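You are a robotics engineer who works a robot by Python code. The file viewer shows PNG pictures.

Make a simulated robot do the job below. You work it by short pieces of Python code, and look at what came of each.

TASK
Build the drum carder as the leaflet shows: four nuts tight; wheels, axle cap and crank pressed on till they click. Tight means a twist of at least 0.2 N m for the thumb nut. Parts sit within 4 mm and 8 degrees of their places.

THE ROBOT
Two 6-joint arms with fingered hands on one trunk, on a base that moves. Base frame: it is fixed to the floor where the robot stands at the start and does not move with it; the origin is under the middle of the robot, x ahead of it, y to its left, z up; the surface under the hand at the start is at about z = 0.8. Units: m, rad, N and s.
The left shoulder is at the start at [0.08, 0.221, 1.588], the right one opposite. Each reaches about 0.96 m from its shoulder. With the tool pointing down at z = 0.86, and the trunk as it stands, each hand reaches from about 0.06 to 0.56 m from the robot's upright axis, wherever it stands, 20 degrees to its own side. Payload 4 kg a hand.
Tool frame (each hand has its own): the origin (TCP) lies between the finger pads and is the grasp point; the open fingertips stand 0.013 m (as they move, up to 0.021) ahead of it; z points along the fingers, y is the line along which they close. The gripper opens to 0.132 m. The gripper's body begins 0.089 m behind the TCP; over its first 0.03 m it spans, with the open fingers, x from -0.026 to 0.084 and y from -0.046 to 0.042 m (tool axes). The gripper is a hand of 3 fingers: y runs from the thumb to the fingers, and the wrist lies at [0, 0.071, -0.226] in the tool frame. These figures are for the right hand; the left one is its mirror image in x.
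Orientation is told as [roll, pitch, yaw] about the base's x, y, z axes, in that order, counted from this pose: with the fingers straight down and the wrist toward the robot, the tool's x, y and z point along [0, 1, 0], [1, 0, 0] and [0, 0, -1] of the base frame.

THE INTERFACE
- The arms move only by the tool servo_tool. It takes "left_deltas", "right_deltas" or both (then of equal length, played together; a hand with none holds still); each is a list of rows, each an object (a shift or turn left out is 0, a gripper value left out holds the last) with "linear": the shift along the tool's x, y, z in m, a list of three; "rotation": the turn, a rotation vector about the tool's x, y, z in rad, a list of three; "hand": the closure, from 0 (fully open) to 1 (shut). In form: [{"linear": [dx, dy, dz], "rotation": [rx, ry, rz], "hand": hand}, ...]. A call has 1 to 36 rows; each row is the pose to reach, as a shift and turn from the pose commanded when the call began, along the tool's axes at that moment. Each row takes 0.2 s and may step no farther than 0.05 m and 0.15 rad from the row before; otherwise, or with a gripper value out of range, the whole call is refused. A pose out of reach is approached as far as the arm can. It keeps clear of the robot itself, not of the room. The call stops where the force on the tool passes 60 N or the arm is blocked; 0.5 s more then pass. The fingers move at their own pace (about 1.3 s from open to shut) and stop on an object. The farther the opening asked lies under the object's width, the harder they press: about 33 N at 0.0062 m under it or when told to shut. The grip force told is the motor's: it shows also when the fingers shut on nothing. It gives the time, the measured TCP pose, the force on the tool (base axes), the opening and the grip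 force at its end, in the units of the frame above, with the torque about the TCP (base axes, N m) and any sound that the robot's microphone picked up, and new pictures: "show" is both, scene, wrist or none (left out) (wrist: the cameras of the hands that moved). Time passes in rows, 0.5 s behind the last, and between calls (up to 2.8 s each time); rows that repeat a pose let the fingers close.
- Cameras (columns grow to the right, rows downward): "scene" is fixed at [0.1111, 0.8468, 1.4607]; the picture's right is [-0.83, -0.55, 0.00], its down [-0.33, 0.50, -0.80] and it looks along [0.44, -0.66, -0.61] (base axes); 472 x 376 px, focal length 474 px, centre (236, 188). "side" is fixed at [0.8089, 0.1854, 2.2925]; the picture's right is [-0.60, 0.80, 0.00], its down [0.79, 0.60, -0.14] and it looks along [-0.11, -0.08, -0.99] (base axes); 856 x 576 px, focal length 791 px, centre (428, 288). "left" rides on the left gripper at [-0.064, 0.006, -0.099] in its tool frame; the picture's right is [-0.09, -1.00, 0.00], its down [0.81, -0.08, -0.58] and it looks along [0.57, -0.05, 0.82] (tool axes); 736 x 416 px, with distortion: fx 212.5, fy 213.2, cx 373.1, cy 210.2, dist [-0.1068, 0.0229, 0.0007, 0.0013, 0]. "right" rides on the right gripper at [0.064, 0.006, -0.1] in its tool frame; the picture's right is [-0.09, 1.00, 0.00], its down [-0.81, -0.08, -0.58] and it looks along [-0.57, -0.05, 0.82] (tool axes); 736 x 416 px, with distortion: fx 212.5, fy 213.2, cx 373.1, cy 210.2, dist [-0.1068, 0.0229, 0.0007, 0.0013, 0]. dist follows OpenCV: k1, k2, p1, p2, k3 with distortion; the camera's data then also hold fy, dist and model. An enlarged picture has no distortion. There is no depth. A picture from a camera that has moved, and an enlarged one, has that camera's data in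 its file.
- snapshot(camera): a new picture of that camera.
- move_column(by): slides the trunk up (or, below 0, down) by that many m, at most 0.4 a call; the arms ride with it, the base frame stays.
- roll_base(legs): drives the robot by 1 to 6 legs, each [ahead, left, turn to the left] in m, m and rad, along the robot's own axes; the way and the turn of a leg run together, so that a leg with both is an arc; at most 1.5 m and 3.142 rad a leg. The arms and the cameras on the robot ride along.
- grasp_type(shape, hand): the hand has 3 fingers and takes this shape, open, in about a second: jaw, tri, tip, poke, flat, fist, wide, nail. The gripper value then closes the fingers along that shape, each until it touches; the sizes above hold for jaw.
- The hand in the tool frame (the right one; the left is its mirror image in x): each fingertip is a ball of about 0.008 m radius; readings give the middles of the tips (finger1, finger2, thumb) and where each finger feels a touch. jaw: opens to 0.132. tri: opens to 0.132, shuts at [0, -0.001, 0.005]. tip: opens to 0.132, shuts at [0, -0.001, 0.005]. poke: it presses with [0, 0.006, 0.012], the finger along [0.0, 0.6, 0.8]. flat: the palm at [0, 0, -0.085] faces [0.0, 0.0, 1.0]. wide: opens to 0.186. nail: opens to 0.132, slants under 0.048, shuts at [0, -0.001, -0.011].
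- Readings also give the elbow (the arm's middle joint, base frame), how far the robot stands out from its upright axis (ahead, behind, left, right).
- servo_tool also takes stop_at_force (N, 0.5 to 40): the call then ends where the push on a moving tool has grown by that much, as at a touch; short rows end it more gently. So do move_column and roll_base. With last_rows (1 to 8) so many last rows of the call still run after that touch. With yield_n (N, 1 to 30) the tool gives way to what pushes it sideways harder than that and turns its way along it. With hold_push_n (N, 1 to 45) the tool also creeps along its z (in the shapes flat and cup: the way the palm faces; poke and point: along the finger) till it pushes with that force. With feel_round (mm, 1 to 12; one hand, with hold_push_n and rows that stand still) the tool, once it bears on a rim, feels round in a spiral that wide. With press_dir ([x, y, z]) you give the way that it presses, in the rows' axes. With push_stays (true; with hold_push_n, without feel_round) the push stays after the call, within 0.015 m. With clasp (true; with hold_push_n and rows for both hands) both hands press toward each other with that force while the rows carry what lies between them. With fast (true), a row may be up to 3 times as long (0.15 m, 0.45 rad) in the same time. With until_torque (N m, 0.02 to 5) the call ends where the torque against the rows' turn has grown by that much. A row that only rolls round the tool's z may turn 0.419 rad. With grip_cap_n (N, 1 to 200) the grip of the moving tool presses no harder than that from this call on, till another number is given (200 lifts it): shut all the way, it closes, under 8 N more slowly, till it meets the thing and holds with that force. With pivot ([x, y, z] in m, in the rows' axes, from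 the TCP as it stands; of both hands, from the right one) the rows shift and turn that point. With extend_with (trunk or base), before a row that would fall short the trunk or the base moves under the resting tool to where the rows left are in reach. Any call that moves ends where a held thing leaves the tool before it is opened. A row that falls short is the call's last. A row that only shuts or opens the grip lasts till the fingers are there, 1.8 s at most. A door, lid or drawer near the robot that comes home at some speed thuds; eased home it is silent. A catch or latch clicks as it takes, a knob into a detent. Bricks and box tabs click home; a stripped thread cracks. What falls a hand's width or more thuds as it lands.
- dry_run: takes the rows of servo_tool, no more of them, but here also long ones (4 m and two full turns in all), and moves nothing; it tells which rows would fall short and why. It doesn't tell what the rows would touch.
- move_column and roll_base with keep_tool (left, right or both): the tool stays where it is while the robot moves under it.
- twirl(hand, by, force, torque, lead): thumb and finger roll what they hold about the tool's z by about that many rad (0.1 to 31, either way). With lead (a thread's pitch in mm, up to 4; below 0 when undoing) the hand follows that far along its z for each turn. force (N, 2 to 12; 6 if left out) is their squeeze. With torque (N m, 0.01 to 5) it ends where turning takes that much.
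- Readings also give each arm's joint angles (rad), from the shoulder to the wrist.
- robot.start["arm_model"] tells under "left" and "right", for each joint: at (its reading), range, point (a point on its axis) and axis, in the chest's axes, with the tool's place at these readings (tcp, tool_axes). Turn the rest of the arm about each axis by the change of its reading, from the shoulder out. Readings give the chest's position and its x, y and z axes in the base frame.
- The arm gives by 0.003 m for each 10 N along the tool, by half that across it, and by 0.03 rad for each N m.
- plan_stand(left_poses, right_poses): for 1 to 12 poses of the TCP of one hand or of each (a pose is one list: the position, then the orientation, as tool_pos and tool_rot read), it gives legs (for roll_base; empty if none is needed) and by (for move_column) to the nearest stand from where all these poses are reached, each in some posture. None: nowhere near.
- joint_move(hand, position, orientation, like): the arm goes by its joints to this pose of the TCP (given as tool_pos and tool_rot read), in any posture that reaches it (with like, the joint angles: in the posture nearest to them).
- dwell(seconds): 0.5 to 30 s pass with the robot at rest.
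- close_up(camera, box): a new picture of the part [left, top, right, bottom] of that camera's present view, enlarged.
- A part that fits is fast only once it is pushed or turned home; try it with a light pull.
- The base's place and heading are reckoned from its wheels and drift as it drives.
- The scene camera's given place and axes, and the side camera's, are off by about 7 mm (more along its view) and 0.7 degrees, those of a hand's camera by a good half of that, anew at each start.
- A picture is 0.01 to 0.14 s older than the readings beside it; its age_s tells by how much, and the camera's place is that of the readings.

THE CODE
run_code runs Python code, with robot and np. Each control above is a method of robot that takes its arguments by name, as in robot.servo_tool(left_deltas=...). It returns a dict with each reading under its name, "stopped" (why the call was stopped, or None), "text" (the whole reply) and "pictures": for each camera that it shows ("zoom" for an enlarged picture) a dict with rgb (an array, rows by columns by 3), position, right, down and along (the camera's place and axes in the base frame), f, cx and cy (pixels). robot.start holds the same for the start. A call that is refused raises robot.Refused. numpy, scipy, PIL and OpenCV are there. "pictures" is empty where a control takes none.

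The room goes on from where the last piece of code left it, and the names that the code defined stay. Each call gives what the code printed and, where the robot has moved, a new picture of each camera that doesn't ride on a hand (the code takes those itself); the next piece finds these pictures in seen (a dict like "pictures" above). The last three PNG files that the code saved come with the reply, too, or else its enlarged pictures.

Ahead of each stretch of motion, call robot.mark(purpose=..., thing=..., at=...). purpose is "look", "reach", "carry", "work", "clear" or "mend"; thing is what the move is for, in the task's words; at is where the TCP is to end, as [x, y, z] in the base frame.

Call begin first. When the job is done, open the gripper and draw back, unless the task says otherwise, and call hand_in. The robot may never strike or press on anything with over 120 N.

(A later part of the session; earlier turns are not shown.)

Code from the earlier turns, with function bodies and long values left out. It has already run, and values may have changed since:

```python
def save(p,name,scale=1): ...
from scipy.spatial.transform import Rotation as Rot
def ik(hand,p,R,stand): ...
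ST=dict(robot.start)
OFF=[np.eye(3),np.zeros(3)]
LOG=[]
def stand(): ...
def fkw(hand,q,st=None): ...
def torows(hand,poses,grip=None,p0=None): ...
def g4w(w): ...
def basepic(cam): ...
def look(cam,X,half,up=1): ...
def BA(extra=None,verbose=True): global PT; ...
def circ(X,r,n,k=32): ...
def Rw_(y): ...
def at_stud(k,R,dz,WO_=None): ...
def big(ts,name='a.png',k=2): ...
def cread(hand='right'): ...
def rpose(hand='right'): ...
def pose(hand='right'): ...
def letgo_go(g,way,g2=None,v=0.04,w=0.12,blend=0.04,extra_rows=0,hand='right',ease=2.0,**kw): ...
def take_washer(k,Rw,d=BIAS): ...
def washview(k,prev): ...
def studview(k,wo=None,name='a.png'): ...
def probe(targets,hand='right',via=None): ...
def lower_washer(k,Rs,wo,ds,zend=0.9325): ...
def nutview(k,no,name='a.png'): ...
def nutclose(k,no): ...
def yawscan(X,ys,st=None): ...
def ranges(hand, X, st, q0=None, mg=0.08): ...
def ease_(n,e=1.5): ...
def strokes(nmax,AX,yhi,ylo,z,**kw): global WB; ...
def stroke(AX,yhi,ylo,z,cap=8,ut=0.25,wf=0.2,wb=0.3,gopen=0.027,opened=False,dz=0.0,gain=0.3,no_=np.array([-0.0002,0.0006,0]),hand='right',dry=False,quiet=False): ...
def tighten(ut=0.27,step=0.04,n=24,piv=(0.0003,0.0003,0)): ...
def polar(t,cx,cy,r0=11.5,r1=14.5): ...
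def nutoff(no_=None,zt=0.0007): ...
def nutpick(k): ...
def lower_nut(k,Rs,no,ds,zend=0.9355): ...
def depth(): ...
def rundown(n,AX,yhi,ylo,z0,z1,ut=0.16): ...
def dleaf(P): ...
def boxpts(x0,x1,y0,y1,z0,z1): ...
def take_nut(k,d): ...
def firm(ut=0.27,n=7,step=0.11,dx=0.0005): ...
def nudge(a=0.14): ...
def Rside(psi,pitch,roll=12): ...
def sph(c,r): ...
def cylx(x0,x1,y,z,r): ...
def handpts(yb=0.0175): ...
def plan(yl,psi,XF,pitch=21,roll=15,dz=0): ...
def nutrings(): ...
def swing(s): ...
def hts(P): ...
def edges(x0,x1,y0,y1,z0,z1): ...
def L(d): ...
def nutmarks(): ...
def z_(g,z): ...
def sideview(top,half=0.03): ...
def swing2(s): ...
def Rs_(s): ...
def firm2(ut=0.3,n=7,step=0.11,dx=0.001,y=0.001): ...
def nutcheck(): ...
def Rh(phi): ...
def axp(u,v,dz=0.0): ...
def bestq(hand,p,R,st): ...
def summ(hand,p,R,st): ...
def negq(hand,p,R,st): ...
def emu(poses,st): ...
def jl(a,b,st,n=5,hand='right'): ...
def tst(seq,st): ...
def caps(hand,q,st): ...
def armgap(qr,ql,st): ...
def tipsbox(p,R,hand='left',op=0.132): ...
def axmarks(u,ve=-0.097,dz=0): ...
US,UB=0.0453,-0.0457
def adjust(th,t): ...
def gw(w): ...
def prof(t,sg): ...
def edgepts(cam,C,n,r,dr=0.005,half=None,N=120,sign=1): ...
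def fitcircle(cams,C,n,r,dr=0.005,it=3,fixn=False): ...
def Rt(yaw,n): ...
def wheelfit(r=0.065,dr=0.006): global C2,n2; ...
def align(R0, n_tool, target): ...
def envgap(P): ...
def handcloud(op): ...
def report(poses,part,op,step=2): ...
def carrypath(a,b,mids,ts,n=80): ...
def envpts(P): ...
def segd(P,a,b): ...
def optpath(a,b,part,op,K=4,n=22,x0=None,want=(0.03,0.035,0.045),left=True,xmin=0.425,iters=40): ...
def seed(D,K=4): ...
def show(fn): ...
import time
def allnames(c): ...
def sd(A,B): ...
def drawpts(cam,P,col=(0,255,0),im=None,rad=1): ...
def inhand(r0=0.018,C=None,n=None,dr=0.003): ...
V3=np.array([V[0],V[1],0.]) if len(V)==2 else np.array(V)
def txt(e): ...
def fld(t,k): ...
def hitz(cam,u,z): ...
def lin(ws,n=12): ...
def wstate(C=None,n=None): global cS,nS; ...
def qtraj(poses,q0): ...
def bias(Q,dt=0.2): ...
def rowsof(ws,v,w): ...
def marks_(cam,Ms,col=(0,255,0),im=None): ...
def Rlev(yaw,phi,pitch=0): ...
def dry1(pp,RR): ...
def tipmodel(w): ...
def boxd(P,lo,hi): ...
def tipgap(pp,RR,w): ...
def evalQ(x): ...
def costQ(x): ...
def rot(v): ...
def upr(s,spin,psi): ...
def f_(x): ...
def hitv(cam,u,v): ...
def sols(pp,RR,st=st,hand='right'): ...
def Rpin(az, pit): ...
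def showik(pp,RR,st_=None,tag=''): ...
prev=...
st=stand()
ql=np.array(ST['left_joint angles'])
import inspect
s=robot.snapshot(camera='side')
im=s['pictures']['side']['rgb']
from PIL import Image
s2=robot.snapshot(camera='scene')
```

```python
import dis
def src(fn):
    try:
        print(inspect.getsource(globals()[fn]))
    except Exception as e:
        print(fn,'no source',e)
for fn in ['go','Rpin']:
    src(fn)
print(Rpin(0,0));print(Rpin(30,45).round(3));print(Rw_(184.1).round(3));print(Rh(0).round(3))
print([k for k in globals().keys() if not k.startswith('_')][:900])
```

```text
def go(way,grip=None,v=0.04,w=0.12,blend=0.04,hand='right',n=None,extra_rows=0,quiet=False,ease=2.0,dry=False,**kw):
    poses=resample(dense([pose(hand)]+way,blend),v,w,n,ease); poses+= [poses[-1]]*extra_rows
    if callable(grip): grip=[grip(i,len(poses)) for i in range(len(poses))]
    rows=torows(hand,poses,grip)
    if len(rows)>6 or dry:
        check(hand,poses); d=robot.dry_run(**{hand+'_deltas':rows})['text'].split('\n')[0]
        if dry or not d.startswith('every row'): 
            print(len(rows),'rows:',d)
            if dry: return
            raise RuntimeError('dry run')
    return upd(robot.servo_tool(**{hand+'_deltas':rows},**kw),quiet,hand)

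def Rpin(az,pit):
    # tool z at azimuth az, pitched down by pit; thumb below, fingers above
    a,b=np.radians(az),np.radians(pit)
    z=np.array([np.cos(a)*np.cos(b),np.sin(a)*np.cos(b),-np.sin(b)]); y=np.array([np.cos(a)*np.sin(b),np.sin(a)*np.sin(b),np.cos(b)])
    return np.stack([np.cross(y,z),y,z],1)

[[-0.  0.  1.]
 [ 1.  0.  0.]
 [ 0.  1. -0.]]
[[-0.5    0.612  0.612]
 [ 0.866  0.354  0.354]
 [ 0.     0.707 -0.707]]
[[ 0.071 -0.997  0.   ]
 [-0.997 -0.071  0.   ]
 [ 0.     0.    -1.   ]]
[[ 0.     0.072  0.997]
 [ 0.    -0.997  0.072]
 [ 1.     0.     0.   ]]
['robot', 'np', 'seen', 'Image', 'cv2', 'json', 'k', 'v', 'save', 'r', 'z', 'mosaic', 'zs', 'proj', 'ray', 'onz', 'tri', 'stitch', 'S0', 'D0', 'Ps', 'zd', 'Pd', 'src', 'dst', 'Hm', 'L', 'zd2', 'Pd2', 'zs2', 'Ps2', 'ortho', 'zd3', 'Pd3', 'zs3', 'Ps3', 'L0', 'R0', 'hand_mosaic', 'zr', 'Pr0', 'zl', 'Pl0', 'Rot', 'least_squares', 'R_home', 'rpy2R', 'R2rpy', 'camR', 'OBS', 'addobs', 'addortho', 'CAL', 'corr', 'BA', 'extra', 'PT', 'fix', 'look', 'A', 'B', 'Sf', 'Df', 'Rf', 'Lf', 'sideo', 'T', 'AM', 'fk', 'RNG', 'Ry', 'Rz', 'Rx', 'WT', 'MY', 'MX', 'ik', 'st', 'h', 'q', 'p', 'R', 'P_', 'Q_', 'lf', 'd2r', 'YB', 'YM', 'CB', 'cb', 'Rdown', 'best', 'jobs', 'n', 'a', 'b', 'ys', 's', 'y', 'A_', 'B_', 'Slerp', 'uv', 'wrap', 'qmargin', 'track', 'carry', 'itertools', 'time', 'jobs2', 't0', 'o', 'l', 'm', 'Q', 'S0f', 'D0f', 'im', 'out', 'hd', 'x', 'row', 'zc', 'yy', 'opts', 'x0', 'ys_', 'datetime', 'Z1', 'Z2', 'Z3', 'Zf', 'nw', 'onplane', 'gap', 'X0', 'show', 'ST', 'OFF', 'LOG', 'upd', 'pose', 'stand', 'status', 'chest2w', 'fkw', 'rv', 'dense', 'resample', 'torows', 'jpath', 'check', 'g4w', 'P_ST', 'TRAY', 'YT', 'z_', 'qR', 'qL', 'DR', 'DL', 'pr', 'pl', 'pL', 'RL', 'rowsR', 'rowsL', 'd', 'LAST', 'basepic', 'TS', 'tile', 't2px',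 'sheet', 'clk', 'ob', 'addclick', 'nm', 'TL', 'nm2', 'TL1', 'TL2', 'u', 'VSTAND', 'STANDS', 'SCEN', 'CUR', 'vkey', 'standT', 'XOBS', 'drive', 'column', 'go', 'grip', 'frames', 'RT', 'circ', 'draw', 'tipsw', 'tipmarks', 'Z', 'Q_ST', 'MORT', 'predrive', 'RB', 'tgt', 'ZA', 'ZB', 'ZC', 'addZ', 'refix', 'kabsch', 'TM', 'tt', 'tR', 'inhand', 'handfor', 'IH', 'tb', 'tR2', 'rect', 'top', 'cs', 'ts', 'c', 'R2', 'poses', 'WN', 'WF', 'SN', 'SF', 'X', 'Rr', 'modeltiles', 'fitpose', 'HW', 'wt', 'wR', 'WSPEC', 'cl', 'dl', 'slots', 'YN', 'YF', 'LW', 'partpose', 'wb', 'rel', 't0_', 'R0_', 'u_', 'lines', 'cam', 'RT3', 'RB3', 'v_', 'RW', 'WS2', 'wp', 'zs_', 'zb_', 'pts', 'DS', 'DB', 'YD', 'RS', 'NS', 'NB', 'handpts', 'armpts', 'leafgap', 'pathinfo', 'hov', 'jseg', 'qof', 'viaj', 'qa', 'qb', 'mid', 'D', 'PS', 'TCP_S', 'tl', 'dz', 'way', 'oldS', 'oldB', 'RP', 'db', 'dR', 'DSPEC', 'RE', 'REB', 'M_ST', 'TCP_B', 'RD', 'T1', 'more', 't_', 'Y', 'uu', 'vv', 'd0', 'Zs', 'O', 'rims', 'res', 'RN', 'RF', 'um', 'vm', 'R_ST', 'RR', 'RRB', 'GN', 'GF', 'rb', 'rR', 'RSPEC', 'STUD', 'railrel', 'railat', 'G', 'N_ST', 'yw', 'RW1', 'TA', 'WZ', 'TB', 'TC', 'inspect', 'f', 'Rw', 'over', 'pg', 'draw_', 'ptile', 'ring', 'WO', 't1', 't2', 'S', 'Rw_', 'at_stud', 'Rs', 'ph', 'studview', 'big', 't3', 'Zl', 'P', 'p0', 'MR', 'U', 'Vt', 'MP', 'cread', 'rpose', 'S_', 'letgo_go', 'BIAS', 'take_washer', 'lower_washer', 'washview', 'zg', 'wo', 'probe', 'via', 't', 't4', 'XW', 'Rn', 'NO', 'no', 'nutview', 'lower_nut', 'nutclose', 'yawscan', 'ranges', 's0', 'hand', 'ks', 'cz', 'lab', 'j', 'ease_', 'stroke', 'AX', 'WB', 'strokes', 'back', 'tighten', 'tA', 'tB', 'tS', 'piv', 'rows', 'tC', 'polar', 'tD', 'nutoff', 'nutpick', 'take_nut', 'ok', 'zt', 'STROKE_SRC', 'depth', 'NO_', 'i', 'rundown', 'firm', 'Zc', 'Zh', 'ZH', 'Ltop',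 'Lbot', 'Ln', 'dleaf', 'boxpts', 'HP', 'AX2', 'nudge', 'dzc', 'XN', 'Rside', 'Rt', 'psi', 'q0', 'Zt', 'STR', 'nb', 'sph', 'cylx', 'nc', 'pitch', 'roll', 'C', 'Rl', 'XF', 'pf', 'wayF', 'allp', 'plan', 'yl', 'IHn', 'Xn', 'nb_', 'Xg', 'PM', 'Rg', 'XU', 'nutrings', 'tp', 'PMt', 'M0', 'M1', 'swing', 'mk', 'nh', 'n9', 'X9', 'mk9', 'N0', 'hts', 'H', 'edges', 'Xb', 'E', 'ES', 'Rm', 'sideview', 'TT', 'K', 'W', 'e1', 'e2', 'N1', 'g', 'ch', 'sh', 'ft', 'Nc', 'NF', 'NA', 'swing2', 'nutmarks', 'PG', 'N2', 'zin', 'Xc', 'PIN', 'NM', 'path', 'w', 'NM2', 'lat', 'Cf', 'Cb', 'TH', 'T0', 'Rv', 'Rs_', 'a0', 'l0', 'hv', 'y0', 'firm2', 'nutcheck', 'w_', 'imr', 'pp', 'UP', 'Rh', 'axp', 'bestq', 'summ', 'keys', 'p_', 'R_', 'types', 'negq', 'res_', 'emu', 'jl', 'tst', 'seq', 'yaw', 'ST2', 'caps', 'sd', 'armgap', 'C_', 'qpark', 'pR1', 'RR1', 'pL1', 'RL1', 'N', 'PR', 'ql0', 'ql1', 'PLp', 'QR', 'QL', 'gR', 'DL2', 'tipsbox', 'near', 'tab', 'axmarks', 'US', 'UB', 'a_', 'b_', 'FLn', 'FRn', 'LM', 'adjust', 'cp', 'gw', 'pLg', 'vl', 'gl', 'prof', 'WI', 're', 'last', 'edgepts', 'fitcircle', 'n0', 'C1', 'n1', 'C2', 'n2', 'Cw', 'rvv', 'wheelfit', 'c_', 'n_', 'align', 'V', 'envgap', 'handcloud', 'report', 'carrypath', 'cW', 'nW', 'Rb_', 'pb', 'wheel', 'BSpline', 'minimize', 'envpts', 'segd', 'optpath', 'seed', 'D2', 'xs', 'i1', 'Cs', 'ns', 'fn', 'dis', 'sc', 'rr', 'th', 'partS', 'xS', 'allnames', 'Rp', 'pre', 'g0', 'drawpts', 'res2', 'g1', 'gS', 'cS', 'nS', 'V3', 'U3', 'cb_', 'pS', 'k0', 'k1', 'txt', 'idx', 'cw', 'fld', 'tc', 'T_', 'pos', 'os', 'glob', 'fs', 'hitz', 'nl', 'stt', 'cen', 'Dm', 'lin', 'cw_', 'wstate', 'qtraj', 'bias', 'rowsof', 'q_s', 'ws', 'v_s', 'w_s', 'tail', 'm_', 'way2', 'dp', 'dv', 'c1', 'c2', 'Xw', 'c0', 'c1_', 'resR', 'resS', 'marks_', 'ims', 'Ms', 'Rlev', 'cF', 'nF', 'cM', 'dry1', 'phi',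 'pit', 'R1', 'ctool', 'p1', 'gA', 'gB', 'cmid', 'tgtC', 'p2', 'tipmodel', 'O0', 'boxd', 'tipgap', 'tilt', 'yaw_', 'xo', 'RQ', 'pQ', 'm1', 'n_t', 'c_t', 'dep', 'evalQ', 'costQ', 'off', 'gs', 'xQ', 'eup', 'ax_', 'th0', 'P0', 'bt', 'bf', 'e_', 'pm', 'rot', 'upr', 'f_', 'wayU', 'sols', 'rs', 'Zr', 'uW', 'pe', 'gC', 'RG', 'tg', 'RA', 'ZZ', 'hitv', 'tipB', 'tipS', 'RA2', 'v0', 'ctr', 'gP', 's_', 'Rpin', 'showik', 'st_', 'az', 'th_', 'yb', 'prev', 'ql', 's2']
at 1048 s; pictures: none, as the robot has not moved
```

```python
st0=stand()
P0=np.array([0.390,-0.185,0.824])
for cz in (1.15,1.25,1.32,1.40,1.48,1.55):
    print('chest',cz)
    for pit in (0,10,20,28,36):
        row=[]
        for az in (0,15,30,45,60,75,90):
            S=ik('right',P0,Rpin(az,pit),(st0[0],st0[1],st0[2],cz))
            if S[0][0] is None: row.append('   --   '); continue
            row.append('%5.2f/%5.2f'%(S[0][1],S[1][1]))
        print('  pit',pit,' '.join(row))
```

```text
chest 1.15
  pit 0 -0.85/-0.85 -0.51/-0.51 -0.36/-0.36 -0.43/-0.43 -0.51/-0.51 -0.59/-0.59 -0.67/-0.67
  pit 10 -0.72/-0.72 -0.42/-0.42 -0.36/-0.36 -0.45/-0.45 -0.52/-0.52 -0.60/-0.60 -0.66/-0.66
  pit 20 -0.49/-0.49 -0.26/-0.26 -0.36/-0.36 -0.46/-0.46 -0.53/-0.53 -0.60/-0.60 -0.65/-0.65
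  pit 28 -0.31/-0.31 -0.25/-0.25 -0.37/-0.37 -0.47/-0.47 -0.54/-0.54 -0.60/-0.60 -0.64/-0.64
  pit 36 -0.37/-0.37 -0.31/-0.31 -0.40/-0.40 -0.49/-0.49 -0.55/-0.55 -0.59/-0.59 -0.62/-0.62
chest 1.25
  pit 0 -0.85/-0.85 -0.51/-0.51 -0.27/-0.27 -0.23/-0.23 -0.31/-0.31 -0.38/-0.38 -0.45/-0.45
  pit 10 -0.72/-0.72 -0.42/-0.42 -0.20/-0.20 -0.20/-0.20 -0.28/-0.28 -0.35/-0.35 -0.41/-0.41
  pit 20 -0.49/-0.49 -0.26/-0.26 -0.09/-0.09 -0.16/-0.16 -0.24/-0.24 -0.31/-0.31 -0.37/-0.37
  pit 28 -0.19/-0.19 -0.09/-0.09 -0.01/-0.01 -0.12/-0.12 -0.21/-0.21 -0.27/-0.27 -0.32/-0.32
  pit 36 -0.10/-0.10 -0.06/-0.06 -0.01/-0.02 -0.09/-0.09 -0.17/-0.17 -0.23/-0.23 -0.27/-0.27
chest 1.32
  pit 0 -0.85/-0.85 -0.51/-0.51 -0.27/-0.27 -0.08/-0.08 -0.15/-0.15 -0.22/-0.22 -0.28/-0.28
  pit 10 -0.72/-0.72 -0.42/-0.42 -0.20/-0.20 -0.03/-0.03 -0.10/-0.10 -0.17/-0.17 -0.23/-0.23
  pit 20 -0.49/-0.49 -0.26/-0.26 -0.09/-0.09  0.03/ 0.03 -0.05/-0.05 -0.11/-0.11 -0.17/-0.17
  pit 28 -0.19/-0.19 -0.09/-0.09  0.03/ 0.03  0.09/ 0.06  0.00/ 0.00 -0.06/-0.06 -0.11/-0.11
  pit 36  0.11/-0.04  0.14/-0.03  0.18/-0.04  0.13/-0.05  0.06/-0.07 -0.00/-0.09 -0.05/-0.11
chest 1.4
  pit 0 -0.85/-0.85 -0.51/-0.51 -0.27/-0.27 -0.07/-0.07  0.04/ 0.04 -0.01/-0.01 -0.06/-0.06
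  pit 10 -0.72/-0.72 -0.42/-0.42 -0.20/-0.20 -0.02/-0.02  0.10/ 0.10  0.04/ 0.04 -0.01/-0.01
  pit 20 -0.49/-0.49 -0.26/-0.26 -0.09/-0.09  0.06/ 0.06  0.16/ 0.10  0.10/ 0.06  0.05/ 0.01
  pit 28 -0.19/-0.19 -0.09/-0.09  0.03/ 0.03  0.15/ 0.04  0.22/ 0.02  0.16/-0.02  0.12/-0.06
  pit 36  0.18/-0.03  0.14/-0.03  0.19/-0.04  0.27/-0.06  0.29/-0.08  0.23/-0.10  0.19/-0.13
chest 1.48
  pit 0 -0.85/-0.85 -0.51/-0.51 -0.27/-0.27 -0.07/-0.07  0.11/ 0.11  0.23/ 0.18  0.21/ 0.10
  pit 10 -0.72/-0.72 -0.42/-0.42 -0.20/-0.20 -0.02/-0.02  0.15/ 0.15  0.26/ 0.11  0.23/ 0.05
  pit 20 -0.49/-0.49 -0.26/-0.26 -0.09/-0.09  0.06/ 0.06  0.21/ 0.09  0.32/ 0.04  0.28/-0.01
  pit 28 -0.19/-0.19 -0.09/-0.09  0.03/ 0.03  0.15/ 0.04  0.28/ 0.01  0.38/-0.03  0.34/-0.07
  pit 36  0.18/-0.02  0.14/-0.02  0.19/-0.04  0.27/-0.06  0.37/-0.08  0.45/-0.11  0.41/-0.13
chest 1.55
  pit 0 -0.85/-0.85 -0.51/-0.51 -0.27/-0.27 -0.07/-0.07  0.11/ 0.11    --       --   
  pit 10 -0.72/-0.72 -0.42/-0.42 -0.20/-0.20 -0.02/-0.02  0.15/ 0.15  0.31/ 0.11  0.25/ 0.04
  pit 20 -0.49/-0.49 -0.26/-0.26 -0.09/-0.09  0.06/ 0.06  0.21/ 0.09  0.35/ 0.04  0.33/-0.01
  pit 28 -0.19/-0.19 -0.09/-0.09  0.03/ 0.03  0.15/ 0.05  0.28/ 0.02  0.41/-0.02  0.39/-0.07
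  pit 36  0.18/ 0.01  0.14/-0.00  0.19/-0.02  0.27/-0.05  0.37/-0.07  0.48/-0.10  0.47/-0.13
at 1048 s; pictures: none, as the robot has not moved
```

```python
def mg_(P,R,st):
    S=ik('right',P,R,st)
    if S[0][0] is None: return -9,None
    q=S[0][0]; return min(S[0][1],abs(q[5])-0.2),q
for h in (20.4,0,-15):
  print('heading',h)
  for dx in (0,-0.05,-0.1,-0.15,-0.2,-0.25):
    row=[]
    for dy in (0.05,0,-0.05,-0.1,-0.15):
        best=None
        for az in range(0,91,5):
            m=max(mg_(P0,Rpin(az,8),(st0[0]+dx,st0[1]+dy,np.radians(h),cz))[0] for cz in (1.25,1.32,1.40,1.48))
            if m>0.15: best=az;break
        row.append(str(best))
    print('  dx',dx,' min az for dy=+.05,0,-.05,-.1,-.15:',row)
```

```text
heading 20.4
  dx 0  min az for dy=+.05,0,-.05,-.1,-.15: ['65', '65', '60', '55', '50']
  dx -0.05  min az for dy=+.05,0,-.05,-.1,-.15: ['50', '40', '35', '0', '0']
  dx -0.1  min az for dy=+.05,0,-.05,-.1,-.15: ['0', '0', '0', '0', '0']
  dx -0.15  min az for dy=+.05,0,-.05,-.1,-.15: ['0', '0', '0', '0', '0']
  dx -0.2  min az for dy=+.05,0,-.05,-.1,-.15: ['0', '0', '0', '0', '0']
  dx -0.25  min az for dy=+.05,0,-.05,-.1,-.15: ['0', '0', '0', '0', '0']
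heading 0
  dx 0  min az for dy=+.05,0,-.05,-.1,-.15: ['0', '0', '0', '0', '0']
  dx -0.05  min az for dy=+.05,0,-.05,-.1,-.15: ['0', '0', '0', '0', '0']
  dx -0.1  min az for dy=+.05,0,-.05,-.1,-.15: ['0', '0', '0', '0', '0']
  dx -0.15  min az for dy=+.05,0,-.05,-.1,-.15: ['0', '0', '0', '0', '0']
  dx -0.2  min az for dy=+.05,0,-.05,-.1,-.15: ['0', '0', '0', '0', '0']
  dx -0.25  min az for dy=+.05,0,-.05,-.1,-.15: ['0', '0', '0', '0', '0']
heading -15
  dx 0  min az for dy=+.05,0,-.05,-.1,-.15: ['0', '0', '0', '0', '0']
  dx -0.05  min az for dy=+.05,0,-.05,-.1,-.15: ['0', '0', '0', '0', '0']
  dx -0.1  min az for dy=+.05,0,-.05,-.1,-.15: ['0', '0', '0', '0', '0']
  dx -0.15  min az for dy=+.05,0,-.05,-.1,-.15: ['0', '0', '0', '0', '0']
  dx -0.2  min az for dy=+.05,0,-.05,-.1,-.15: ['0', '0', '0', '0', '0']
  dx -0.25  min az for dy=+.05,0,-.05,-.1,-.15: ['0', '0', '0', '0', '0']
at 1048 s; pictures: none, as the robot has not moved
```

```python
HANG=(axp(US,-0.085)+[0,0,0.051],Rw_(184.1))
for (dx,dy,h) in [(0,0,20.4),(0,0,0),(-0.1,0,20.4),(-0.1,-0.037,20.4),(-0.15,-0.056,20.4),(-0.15,0,20.4),(-0.1,0.05,20.4),(-0.05,0,10),(-0.1,0,10),(-0.1,0.05,10),(-0.05,0.1,0)]:
    for cz in (1.32,1.40):
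        st_=(st0[0]+dx,st0[1]+dy,np.radians(h),cz)
        print((dx,dy,h,cz))
        for az in (0,15):
            S=ik('right',P0,Rpin(az,8),st_)
            print('    pinch az',az,[(np.round(q[[0,1,3,4,5,6]],2).tolist(),round(float(m),2)) for q,m,x in S if q is not None])
        showik(*HANG,st_,'    hang'); showik(axp(US,-0.095),Rh(15),st_,'    press')
```

```text
)
    pinch az 0 [([2.62, -0.8, 2.16, 0.56, -1.85, -2.24], -0.76), ([2.62, -0.8, 2.16, -2.58, 1.85, 0.9], -0.76)]
    pinch az 15 [([2.31, -0.68, 2.12, 0.6, -1.89, -2.15], -0.44), ([2.31, -0.68, 2.12, -2.54, 1.89, 0.99], -0.44)]
    hang [([-0.87, 0.56, 1.58, -0.64, -1.77, -2.24], 0.24)]
    press [([-1.16, 0.14, 1.32, -1.91, -0.81, -2.63], 0.38)]
(0, 0, 20.4, 1.4)
    pinch az 0 [([2.62, -0.71, 1.89, 0.54, -1.69, -2.35], -0.76), ([2.62, -0.71, 1.89, -2.6, 1.69, 0.79], -0.76)]
    pinch az 15 [([2.31, -0.61, 1.85, 0.57, -1.72, -2.27], -0.44), ([2.31, -0.61, 1.85, -2.57, 1.72, 0.88], -0.44)]
    hang [([-0.87, 0.48, 1.47, -0.63, -1.61, -2.12], 0.4)]
    press [([-1.16, 0.24, 0.94, -2.12, -0.93, -2.29], 0.7)]
(0, 0, 0, 1.32)
    pinch az 0 [([1.01, -0.95, 2.19, 0.76, -0.96, -1.37], 0.2), ([1.01, -0.95, 2.19, -2.38, 0.96, 1.77], 0.2)]
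    pinch az 15 [([1.29, -0.81, 2.17, 0.75, -1.41, -1.69], 0.35), ([1.29, -0.81, 2.17, -2.4, 1.41, 1.45], 0.35)]
    hang [([-1.14, 0.73, 1.27, -0.6, -1.61, -2.22], 0.4)]
    press [([-1.37, 0.3, 1.11, -2.04, -0.7, -2.47], 0.49)]
(0, 0, 0, 1.4)
    pinch az 0 [([1.01, -0.84, 1.91, 0.86, -0.84, -1.53], 0.31), ([1.01, -0.84, 1.91, -2.28, 0.84, 1.62], 0.31)]
    pinch az 15 [([1.29, -0.72, 1.89, 0.78, -1.27, -1.83], 0.43), ([1.29, -0.72, 1.89, -2.36, 1.27, 1.31], 0.43)]
    hang [([-1.14, 0.67, 1.14, -0.6, -1.45, -2.11], 0.55)]
    press [([-1.37, 0.45, 0.62, -2.32, -0.9, -2.08], 0.49)]
(-0.1, 0, 20.4, 1.32)
    pinch az 0 [([1.34, -0.82, 2.17, 0.71, -1.03, -1.26], 0.34), ([1.34, -0.82, 2.17, -2.43, 1.03, 1.88], 0.34)]
    pinch az 15 [([1.53, -0.67, 2.12, 0.74, -1.39, -1.55], 0.34), ([1.53, -0.67, 2.12, -2.4, 1.39, 1.59], 0.34)]
    hang [([-0.71, 0.66, 1.4, -0.57, -1.62, -2.31], 0.38)]
    press [([-0.94, 0.19, 1.26, -2.05, -0.61, -2.47], 0.53)]
(-0.1, 0, 20.4, 1.4)
    pinch az 0 [([1.34, -0.73, 1.89, 0.8, -0.89, -1.42], 0.42), ([1.34, -0.73, 1.89, -2.34, 0.89, 1.72], 0.42)]
    pinch az 15 [([1.53, -0.6, 1.85, 0.78, -1.24, -1.69], 0.34), ([1.53, -0.6, 1.85, -2.37, 1.24, 1.45], 0.34)]
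    hang [([-0.71, 0.59, 1.27, -0.57, -1.46, -2.2], 0.55)]
    press [([-0.94, 0.3, 0.86, -2.34, -0.79, -2.1], 0.52)]
(-0.1, -0.037, 20.4, 1.32)
    pinch az 0 [([0.95, -0.89, 2.18, 0.58, -0.75, -0.92], 0.26), ([0.95, -0.89, 2.18, -2.56, 0.75, 2.23], 0.26)]
    pinch az 15 [([1.38, -0.76, 2.16, 0.74, -1.25, -1.48], 0.39), ([1.38, -0.76, 2.16, -2.4, 1.25, 1.66], 0.39)]
    hang [([-0.74, 0.75, 1.23, -0.58, -1.57, -2.24], 0.44)]
    press [([-0.96, 0.3, 1.1, -2.09, -0.65, -2.42], 0.58)]
(-0.1, -0.037, 20.4, 1.4)
    pinch az 0 [([0.95, -0.79, 1.91, 0.72, -0.61, -1.09], 0.36), ([0.95, -0.79, 1.91, -2.42, 0.61, 2.05], 0.36)]
    pinch az 15 [([1.38, -0.68, 1.88, 0.8, -1.11, -1.63], 0.47), ([1.38, -0.68, 1.88, -2.34, 1.11, 1.52], 0.47)]
    hang [([-0.74, 0.7, 1.09, -0.59, -1.41, -2.14], 0.6)]
    press [([-0.96, 0.46, 0.6, -2.38, -0.87, -2.02], 0.48)]
(-0.15, -0.056, 20.4, 1.32)
    pinch az 0 [([0.47, -0.78, 2.16, 0.12, -0.66, -0.18], 0.38), ([0.47, -0.78, 2.16, -3.02, 0.66, 2.96], -0.15)]
    pinch az 15 [([0.93, -0.7, 2.14, 0.64, -1.0, -1.07], 0.43), ([0.93, -0.7, 2.14, -2.51, 1.0, 2.07], 0.36)]
    hang [([-0.68, 0.89, 0.97, -0.56, -1.44, -2.22], 0.57)]
    press [([-0.87, 0.42, 0.93, -2.24, -0.61, -2.26], 0.62)]
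(-0.15, -0.056, 20.4, 1.4)
    pinch az 0 [([0.47, -0.69, 1.88, 0.17, -0.47, -0.24], 0.46), ([0.47, -0.69, 1.88, -2.97, 0.47, 2.9], -0.11)]
    pinch az 15 [([0.93, -0.63, 1.86, 0.73, -0.84, -1.23], 0.52), ([0.93, -0.63, 1.86, -2.41, 0.84, 1.91], 0.45)]
    hang [([-0.68, 0.86, 0.79, -0.59, -1.27, -2.1], 0.74)]
    press []
(-0.15, 0, 20.4, 1.32)
    pinch az 0 [([0.97, -0.72, 2.14, 0.53, -0.87, -0.85], 0.42), ([0.97, -0.72, 2.14, -2.61, 0.87, 2.29], 0.25)]
    pinch az 15 [([1.23, -0.6, 2.09, 0.7, -1.23, -1.29], 0.47), ([1.23, -0.6, 2.09, -2.44, 1.23, 1.85], 0.42)]
    hang [([-0.64, 0.73, 1.27, -0.54, -1.54, -2.33], 0.47)]
    press [([-0.83, 0.24, 1.19, -2.18, -0.53, -2.34], 0.66)]
(-0.15, 0, 20.4, 1.4)
    pinch az 0 [([0.97, -0.64, 1.87, 0.65, -0.7, -1.01], 0.51), ([0.97, -0.64, 1.87, -2.5, 0.7, 2.13], 0.37)]
    pinch az 15 [([1.23, -0.54, 1.82, 0.76, -1.07, -1.45], 0.61), ([1.23, -0.54, 1.82, -2.38, 1.07, 1.69], 0.49)]
    hang [([-0.64, 0.67, 1.13, -0.55, -1.37, -2.23], 0.63)]
    press [([-0.83, 0.36, 0.76, -2.48, -0.75, -1.96], 0.38)]
(-0.1, 0.05, 20.4, 1.32)
    pinch az 0 [([1.57, -0.69, 2.13, 0.73, -1.23, -1.39], 0.3), ([1.57, -0.69, 2.13, -2.42, 1.23, 1.76], 0.3)]
    pinch az 15 [([1.64, -0.54, 2.06, 0.73, -1.52, -1.58], 0.23), ([1.64, -0.54, 2.06, -2.41, 1.52, 1.56], 0.23)]
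    hang [([-0.66, 0.55, 1.59, -0.55, -1.67, -2.39], 0.33)]
    press [([-0.9, 0.05, 1.43, -2.04, -0.56, -2.5], 0.51)]
(-0.1, 0.05, 20.4, 1.4)
    pinch az 0 [([1.57, -0.62, 1.86, 0.79, -1.09, -1.54], 0.3), ([1.57, -0.62, 1.86, -2.36, 1.09, 1.6], 0.3)]
    pinch az 15 [([1.64, -0.49, 1.79, 0.75, -1.36, -1.73], 0.23), ([1.64, -0.49, 1.79, -2.39, 1.36, 1.41], 0.23)]
    hang [([-0.66, 0.47, 1.47, -0.55, -1.51, -2.28], 0.5)]
    press [([-0.9, 0.13, 1.08, -2.33, -0.72, -2.13], 0.53)]
(-0.05, 0, 10, 1.32)
    pinch az 0 [([1.15, -0.89, 2.19, 0.73, -0.97, -1.3], 0.26), ([1.15, -0.89, 2.19, -2.41, 0.97, 1.84], 0.26)]
    pinch az 15 [([1.39, -0.75, 2.15, 0.74, -1.39, -1.61], 0.4), ([1.39, -0.75, 2.15, -2.4, 1.39, 1.53], 0.4)]
    hang [([-0.93, 0.7, 1.33, -0.59, -1.62, -2.26], 0.39)]
    press [([-1.17, 0.25, 1.17, -2.05, -0.66, -2.47], 0.53)]
(-0.05, 0, 10, 1.4)
    pinch az 0 [([1.15, -0.79, 1.91, 0.83, -0.84, -1.46], 0.36), ([1.15, -0.79, 1.91, -2.31, 0.84, 1.68], 0.36)]
    pinch az 15 [([1.39, -0.67, 1.87, 0.78, -1.24, -1.75], 0.48), ([1.39, -0.67, 1.87, -2.36, 1.24, 1.39], 0.48)]
    hang [([-0.93, 0.64, 1.19, -0.59, -1.46, -2.15], 0.55)]
    press [([-1.17, 0.38, 0.73, -2.32, -0.85, -2.09], 0.54)]
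(-0.1, 0, 10, 1.32)
    pinch az 0 [([0.67, -0.79, 2.16, 0.48, -0.76, -0.74], 0.36), ([0.67, -0.79, 2.16, -2.67, 0.76, 2.41], 0.2)]
    pinch az 15 [([1.02, -0.68, 2.13, 0.71, -1.18, -1.3], 0.44), ([1.02, -0.68, 2.13, -2.44, 1.18, 1.84], 0.43)]
    hang [([-0.86, 0.77, 1.2, -0.56, -1.53, -2.28], 0.48)]
    press [([-1.06, 0.3, 1.11, -2.16, -0.58, -2.36], 0.65)]
(-0.1, 0, 10, 1.4)
    pinch az 0 [([0.67, -0.71, 1.89, 0.6, -0.6, -0.89], 0.45), ([0.67, -0.71, 1.89, -2.54, 0.6, 2.25], 0.32)]
    pinch az 15 [([1.02, -0.61, 1.85, 0.78, -1.03, -1.45], 0.54), ([1.02, -0.61, 1.85, -2.36, 1.03, 1.69], 0.5)]
    hang [([-0.86, 0.72, 1.05, -0.57, -1.36, -2.18], 0.64)]
    press [([-1.06, 0.45, 0.62, -2.46, -0.82, -1.96], 0.4)]
(-0.1, 0.05, 10, 1.32)
    pinch az 0 [([1.04, -0.7, 2.14, 0.64, -1.01, -1.1], 0.43), ([1.04, -0.7, 2.14, -2.5, 1.01, 2.05], 0.36)]
    pinch az 15 [([1.22, -0.57, 2.08, 0.72, -1.35, -1.41], 0.49), ([1.22, -0.57, 2.08, -2.42, 1.35, 1.73], 0.44)]
    hang [([-0.82, 0.65, 1.42, -0.54, -1.59, -2.37], 0.41)]
    press [([-1.03, 0.15, 1.31, -2.12, -0.52, -2.4], 0.6)]
(-0.1, 0.05, 10, 1.4)
    pinch az 0 [([1.04, -0.63, 1.86, 0.74, -0.86, -1.26], 0.52), ([1.04, -0.63, 1.86, -2.4, 0.86, 1.89], 0.46)]
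    pinch az 15 [([1.22, -0.51, 1.8, 0.77, -1.19, -1.56], 0.64), ([1.22, -0.51, 1.8, -2.37, 1.19, 1.58], 0.49)]
    hang [([-0.82, 0.58, 1.29, -0.54, -1.43, -2.27], 0.58)]
    press [([-1.03, 0.25, 0.93, -2.43, -0.71, -2.03], 0.43)]
(-0.05, 0.1, 0, 1.32)
    pinch az 0 [([1.09, -0.65, 2.11, 0.7, -1.18, -1.27], 0.45), ([1.09, -0.65, 2.11, -2.45, 1.18, 1.88], 0.42)]
    pinch az 15 [([1.19, -0.5, 2.04, 0.73, -1.47, -1.5], 0.52), ([1.19, -0.5, 2.04, -2.41, 1.47, 1.64], 0.45)]
    hang [([-0.98, 0.56, 1.57, -0.53, -1.65, -2.41], 0.36)]
    press [([-1.2, 0.05, 1.43, -2.09, -0.51, -2.44], 0.56)]
(-0.05, 0.1, 0, 1.4)
    pinch az 0 [([1.09, -0.58, 1.84, 0.77, -1.02, -1.42], 0.57), ([1.09, -0.58, 1.84, -2.37, 1.02, 1.72], 0.49)]
    pinch az 15 [([1.19, -0.45, 1.77, 0.76, -1.31, -1.65], 0.68), ([1.19, -0.45, 1.77, -2.38, 1.31, 1.49], 0.48)]
    hang [([-0.98, 0.48, 1.45, -0.53, -1.48, -2.31], 0.53)]
    press [([-1.2, 0.13, 1.09, -2.4, -0.68, -2.07], 0.47)]
at 1048 s; pictures: none, as the robot has not moved
```

```python
Zs_=look('side',np.array([0.56,-0.18,0.82]),0.17)
im_=Zs_['rgb'].copy()
CW=np.array([0.6085,-0.1657,0.836])
im_=marks_(Zs_,[circ(CW,0.065,[0,0,1],48),circ([0.6634,-0.2434,0.824],0.028,[0,0,1],24),circ([0.70,-0.128,0.824],0.009,[0,0,1],12),circ([0.440,-0.185,0.830],0.069,[0,0,1],48)],im=im_)
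im_=marks_(Zs_,[[np.array([0.4325-0.047*(y+0.185),y,0.8172]) for y in np.linspace(-0.3,-0.05,20)],[np.array([0.392-0.047*y,y,0.80]) for y in np.linspace(-0.3,-0.05,20)]],col=(255,0,0),im=im_)
save(im_,'a.png',1.6)
Zc_=look('side',np.array([0.67,-0.17,0.825]),0.06); save(Zc_,'b.png',1.2)
print([k for k in PT.keys()])
```

```text
['W1', 'W2', 'W3', 'W4', 'axB', 'axS', 'bFL', 'bFR', 'bNL', 'bNR', 'bigw', 'hole', 'hub', 'mFL', 'mFR', 'mNL', 'mNR', 'matFL', 'matNL', 'matNR', 'nutA', 'nutB', 'nutC', 'nutD', 'railF_L', 'railF_R', 'railN_L', 'railN_R', 'sF_LF', 'sF_LN', 'sF_RF', 'sF_RN', 'sN_LF', 'sN_LN', 'sN_RF', 'sN_RN', 'smallw', 'studFL', 'studFR', 'studNL', 'studNR', 'trayFL', 'trayFR', 'trayNL', 'trayNR', 't2FL', 't2FR', 't2NL', 't2NR', 'sFL', 'sNL', 'sNR', 'sFR', 'n4']
at 1048 s; pictures: a.png, b.png
```

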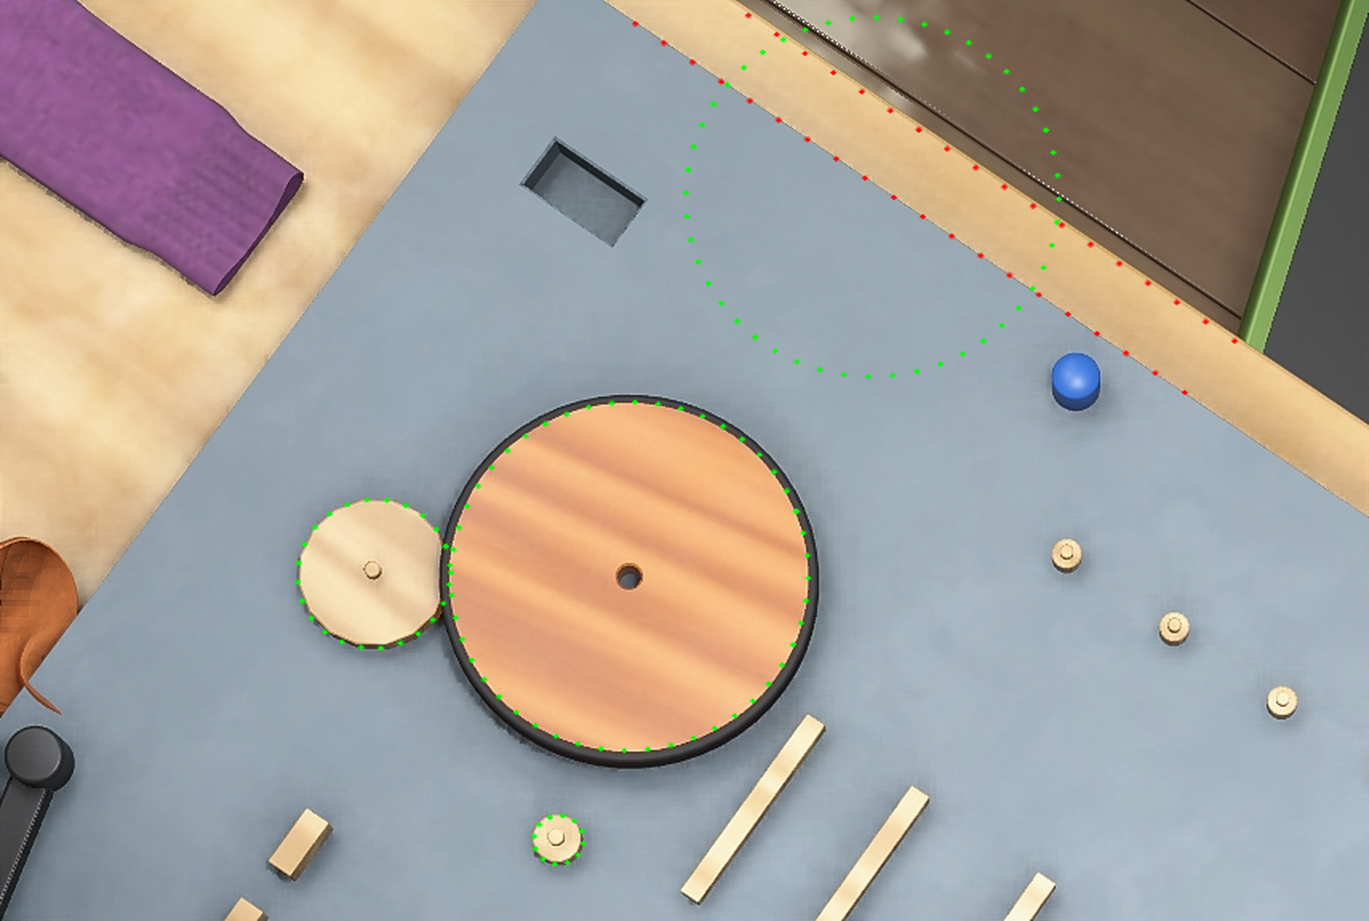

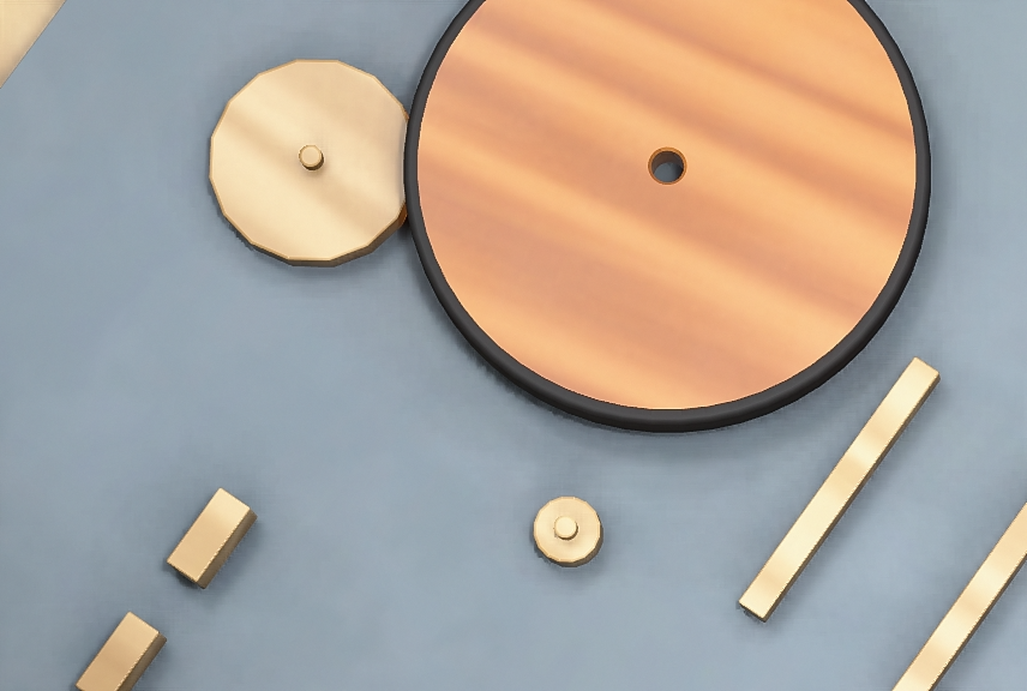

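```python
def Rtilt(yaw,t):
    # vertical hand, yawed; tilted by t deg about tool x so that the fingers are lower than the thumb
    R=Rw_(yaw); Rt_=R@Rot.from_rotvec([np.radians(t),0,0]).as_matrix()
    return Rt_
R_=Rtilt(5,8); print(R_.round(3), 'finger z',(R_@[0,0.074,0.005])[2],'thumb z',(R_@[0,-0.075,0.004])[2])
for cz in (1.40,1.48,1.55):
  for dx in (0,-0.15):
    st_=(st0[0]+dx,st0[1]+(0.03 if dx else 0),st0[2],cz)
    print('chest',cz,'dx',dx)
    for yaw,t in ((5,8),(-85,0),(85,0),(185,8)):
        showik(np.array([0.612,-0.166,0.84]),Rtilt(yaw,t),st_,'   yaw %d start'%yaw); showik(np.array([0.443,-0.181,0.84]),Rtilt(yaw,t),st_,'          end  ')
```

```text
[[-0.087  0.986 -0.139]
 [ 0.996  0.086 -0.012]
 [ 0.    -0.139 -0.99 ]] finger z -0.015250149814752697 thumb z 0.006476910297038627
chest 1.4 dx 0
   yaw 5 start [([0.44, 0.27, 1.42, -0.21, -2.51, -0.29], -0.51)]
          end   [([0.53, -0.18, 1.94, -0.35, -2.56, -0.47], -0.55)]
   yaw -85 start [([0.65, 0.06, 1.73, 0.71, -1.98, 1.42], 0.02)]
          end   [([0.91, -0.34, 2.11, 0.65, -2.13, 1.19], -0.12)]
   yaw 85 start [([0.3, 0.01, 1.78, -0.72, -1.84, -1.61], 0.17)]
          end   [([0.32, -0.45, 2.18, -0.71, -1.78, -1.59], 0.23)]
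   yaw 185 start [([0.56, -0.26, 2.01, 0.26, -0.96, 2.79], 0.21)]
          end   [([0.94, -0.7, 2.28, 0.6, -0.95, 2.28], 0.29)]
chest 1.4 dx -0.15
   yaw 5 start []
          end   [([0.54, 0.23, 1.47, -0.33, -2.5, -0.45], -0.49)]
   yaw -85 start [([0.63, 0.49, 1.12, 0.67, -1.83, 1.32], 0.18)]
          end   [([0.78, 0.05, 1.73, 0.69, -2.06, 1.32], -0.05)]
   yaw 85 start [([0.37, 0.43, 1.22, -0.7, -1.68, -1.57], 0.33)]
          end   [([0.42, -0.04, 1.83, -0.71, -1.76, -1.7], 0.24)]
   yaw 185 start [([0.56, 0.15, 1.58, 0.26, -0.93, 2.79], 0.21)]
          end   [([0.73, -0.28, 2.03, 0.4, -1.01, 2.6], 0.4)]
chest 1.48 dx 0
   yaw 5 start [([0.44, 0.3, 1.15, -0.16, -2.27, -0.22], -0.26)]
          end   [([0.53, -0.17, 1.7, -0.27, -2.34, -0.36], -0.33)]
   yaw -85 start [([0.65, 0.06, 1.49, 0.66, -1.8, 1.26], 0.2)]
          end   [([0.91, -0.34, 1.87, 0.59, -1.94, 1.04], 0.07)]
   yaw 85 start [([0.3, 0.01, 1.55, -0.69, -1.66, -1.45], 0.35)]
          end   [([0.32, -0.44, 1.94, -0.69, -1.6, -1.44], 0.4)]
   yaw 185 start [([0.56, -0.25, 1.77, 0.32, -0.73, 2.7], 0.3)]
          end   [([0.94, -0.65, 2.02, 0.71, -0.79, 2.12], 0.5)]
chest 1.48 dx -0.15
   yaw 5 start []
          end   [([0.54, 0.26, 1.2, -0.26, -2.27, -0.35], -0.26)]
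   yaw -85 start [([0.63, 0.56, 0.77, 0.65, -1.61, 1.14], 0.4)]
          end   [([0.78, 0.05, 1.5, 0.63, -1.88, 1.16], 0.13)]
   yaw 85 start [([0.37, 0.47, 0.91, -0.7, -1.48, -1.4], 0.53)]
          end   [([0.42, -0.04, 1.6, -0.7, -1.59, -1.55], 0.42)]
   yaw 185 start [([0.56, 0.16, 1.33, 0.33, -0.71, 2.69], 0.31)]
          end   [([0.73, -0.27, 1.78, 0.48, -0.8, 2.47], 0.53)]
chest 1.55 dx 0
   yaw 5 start [([0.44, 0.4, 0.78, -0.14, -2.01, -0.17], 0.0)]
          end   [([0.53, -0.12, 1.44, -0.23, -2.13, -0.3], -0.13)]
   yaw -85 start [([0.65, 0.11, 1.22, 0.64, -1.63, 1.13], 0.38)]
          end   [([0.91, -0.29, 1.63, 0.55, -1.77, 0.92], 0.24)]
   yaw 85 start [([0.3, 0.06, 1.28, -0.69, -1.49, -1.32], 0.52)]
          end   [([0.32, -0.39, 1.7, -0.7, -1.45, -1.31], 0.55)]
   yaw 185 start [([0.56, -0.2, 1.52, 0.42, -0.54, 2.58], 0.42)]
          end   [([0.94, -0.58, 1.77, 0.85, -0.66, 1.93], 0.57)]
chest 1.55 dx -0.15
   yaw 5 start []
          end   [([0.54, 0.34, 0.86, -0.22, -2.02, -0.28], -0.01)]
   yaw -85 start []
          end   [([0.78, 0.1, 1.23, 0.6, -1.7, 1.03], 0.31)]
   yaw 85 start []
          end   [([0.42, 0.01, 1.35, -0.71, -1.42, -1.41], 0.58)]
   yaw 185 start [([0.56, 0.23, 1.03, 0.46, -0.49, 2.53], 0.47)]
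          end   [([0.73, -0.22, 1.53, 0.6, -0.62, 2.31], 0.69)]
at 1048 s; pictures: none, as the robot has not moved
```

```python
CW=np.array([0.6085,-0.1657,0.830])
def vpush(C,a_th,a_f,r=0.077):
    T_=C[:2]+r*np.array([np.cos(np.radians(a_th)),np.sin(np.radians(a_th))]); F_=C[:2]+r*np.array([np.cos(np.radians(a_f)),np.sin(np.radians(a_f))])
    d=F_-T_; L_=np.linalg.norm(d); sep=np.sqrt(L_**2-0.012**2); yaw=np.degrees(np.arctan2(d[1],d[0])-np.arctan2(0.012,sep))
    R=Rw_(yaw); p=T_+R[:2,1]*sep/2
    return p,yaw,sep-0.0172
pv,yv,wv=vpush(CW,-24,51); print(pv,yv,wv)
Rv_=Rw_(yv)
for nm_,t_ in (('thumb',[0,-(wv+0.0172)/2,0]),('near',[0.012,(wv+0.0172)/2,0]),('far',[-0.012,(wv+0.0172)/2,0])): print(nm_,np.round(pv+(Rv_@t_)[:2],4))
pr_,Rr_=pose('right')
A_back=(pr_-V3*0.04+[0,0,0.004],Rr_)
HOV=(np.array([pv[0]+0.004,pv[1],0.885]),Rv_)
showik(*A_back,None,'back'); showik(*HOV,None,'hover')
t0=time.time()
DH,xH=optpath(A_back,HOV,np.zeros((1,3)),0.06,iters=25,xmin=0.40); print(time.time()-t0)
report(DH,np.zeros((1,3)),0.06,step=6)
```

```text
[ 0.67386585 -0.15079688] 96.14590642571726 0.07577808216549914
thumb [ 0.6788 -0.197 ]
near [ 0.657  -0.1059]
far [ 0.6808 -0.1033]
back [([-1.25, -0.08, 1.41, -1.76, -0.86, -2.87], 0.13)]
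hover [([0.27, 0.17, 1.72, -0.72, -1.81, -1.8], 0.2)]
cost 0.179 model err [-0.0017  0.0012  0.0001] [ 0.0001 -0.0003 -0.    ]
35.78442025184631
margin 0.13
0 [0.44  0.299 0.904] [1.   0.07 0.01] part (0.099, 0.038) 0.158 hand (0.078, 0.035) arm 0.201 (0.04, 'cam', 'elbow') [-1.8 -0.9 -2.9]
6 [0.446 0.247 0.907] [ 1.   -0.    0.04] part (0.102, 0.058) 0.162 hand (0.076, 0.018) arm 0.211 (0.05, 'cam', 'elbow') [-1.8 -1.  -2.8]
12 [0.453 0.197 0.911] [ 1.   -0.08  0.05] part (0.106, 0.054) 0.175 hand (0.053, 0.033) arm 0.209 (0.071, 'cam', 'elbow') [-1.9 -1.1 -2.7]
18 [0.463 0.15  0.915] [ 0.98 -0.17  0.03] part (0.098, 0.057) 0.195 hand (0.058, 0.023) arm 0.206 (0.097, 'cam', 'elbow') [-1.9 -1.2 -2.6]
24 [0.476 0.107 0.92 ] [ 0.96 -0.29 -0.03] part (0.103, 0.084) 0.219 hand (0.062, 0.037) arm 0.2 (0.12, 'fing', 'fore') [-1.9 -1.2 -2.5]
30 [0.493 0.07  0.923] [ 0.9  -0.42 -0.12] part (0.106, 0.116) 0.244 hand (0.055, 0.051) arm 0.187 (0.126, 'wrist', 'elbow') [-1.9 -1.3 -2.4]
36 [0.512 0.037 0.924] [ 0.81 -0.54 -0.23] part (0.107, 0.147) 0.268 hand (0.058, 0.068) arm 0.158 (0.1, 'wrist', 'elbow') [-1.8 -1.4 -2.3]
42 [0.532 0.008 0.922] [ 0.67 -0.64 -0.37] part (0.104, 0.178) 0.284 hand (0.045, 0.069) arm 0.116 (0.074, 'wrist', 'elbow') [-1.7 -1.5 -2.2]
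48 [ 0.554 -0.019  0.917] [ 0.51 -0.68 -0.52] part (0.099, 0.2) 0.302 hand (0.05, 0.085) arm 0.074 (0.062, 'wrist', 'elbow') [-1.6 -1.5 -2.1]
54 [ 0.576 -0.045  0.91 ] [ 0.34 -0.66 -0.67] part (0.093, 0.222) 0.32 hand (0.046, 0.11) arm 0.051 (0.072, 'wrist', 'fore') [-1.5 -1.6 -2.1]
60 [ 0.599 -0.071  0.903] [ 0.19 -0.57 -0.8 ] part (0.077, 0.245) 0.339 hand (0.044, 0.145) arm 0.072 (0.084, 'wrist', 'fore') [-1.3 -1.6 -2. ]
66 [ 0.624 -0.096  0.896] [ 0.08 -0.43 -0.9 ] part (0.079, 0.268) 0.361 hand (0.043, 0.19) arm 0.122 (0.117, 'wrist', 'fore') [-1.1 -1.7 -1.9]
72 [ 0.649 -0.121  0.89 ] [ 0.02 -0.24 -0.97] part (0.073, 0.293) 0.385 hand (0.039, 0.23) arm 0.166 (0.153, 'wrist', 'wrist') [-1.  -1.8 -1.9]
78 [ 0.674 -0.147  0.886] [-0.   -0.04 -1.  ] part (0.068, 0.319) 0.41 hand (0.029, 0.265) arm 0.175 (0.215, 'wrist', 'wrist') [-0.8 -1.8 -1.8]
79 [ 0.678 -0.151  0.885] [-0. -0. -1.] part (0.068, 0.323) 0.414 hand (0.03, 0.271) arm 0.177 (0.227, 'wrist', 'wrist') [-0.7 -1.8 -1.8]
at 1048 s; pictures: none, as the robot has not moved
```

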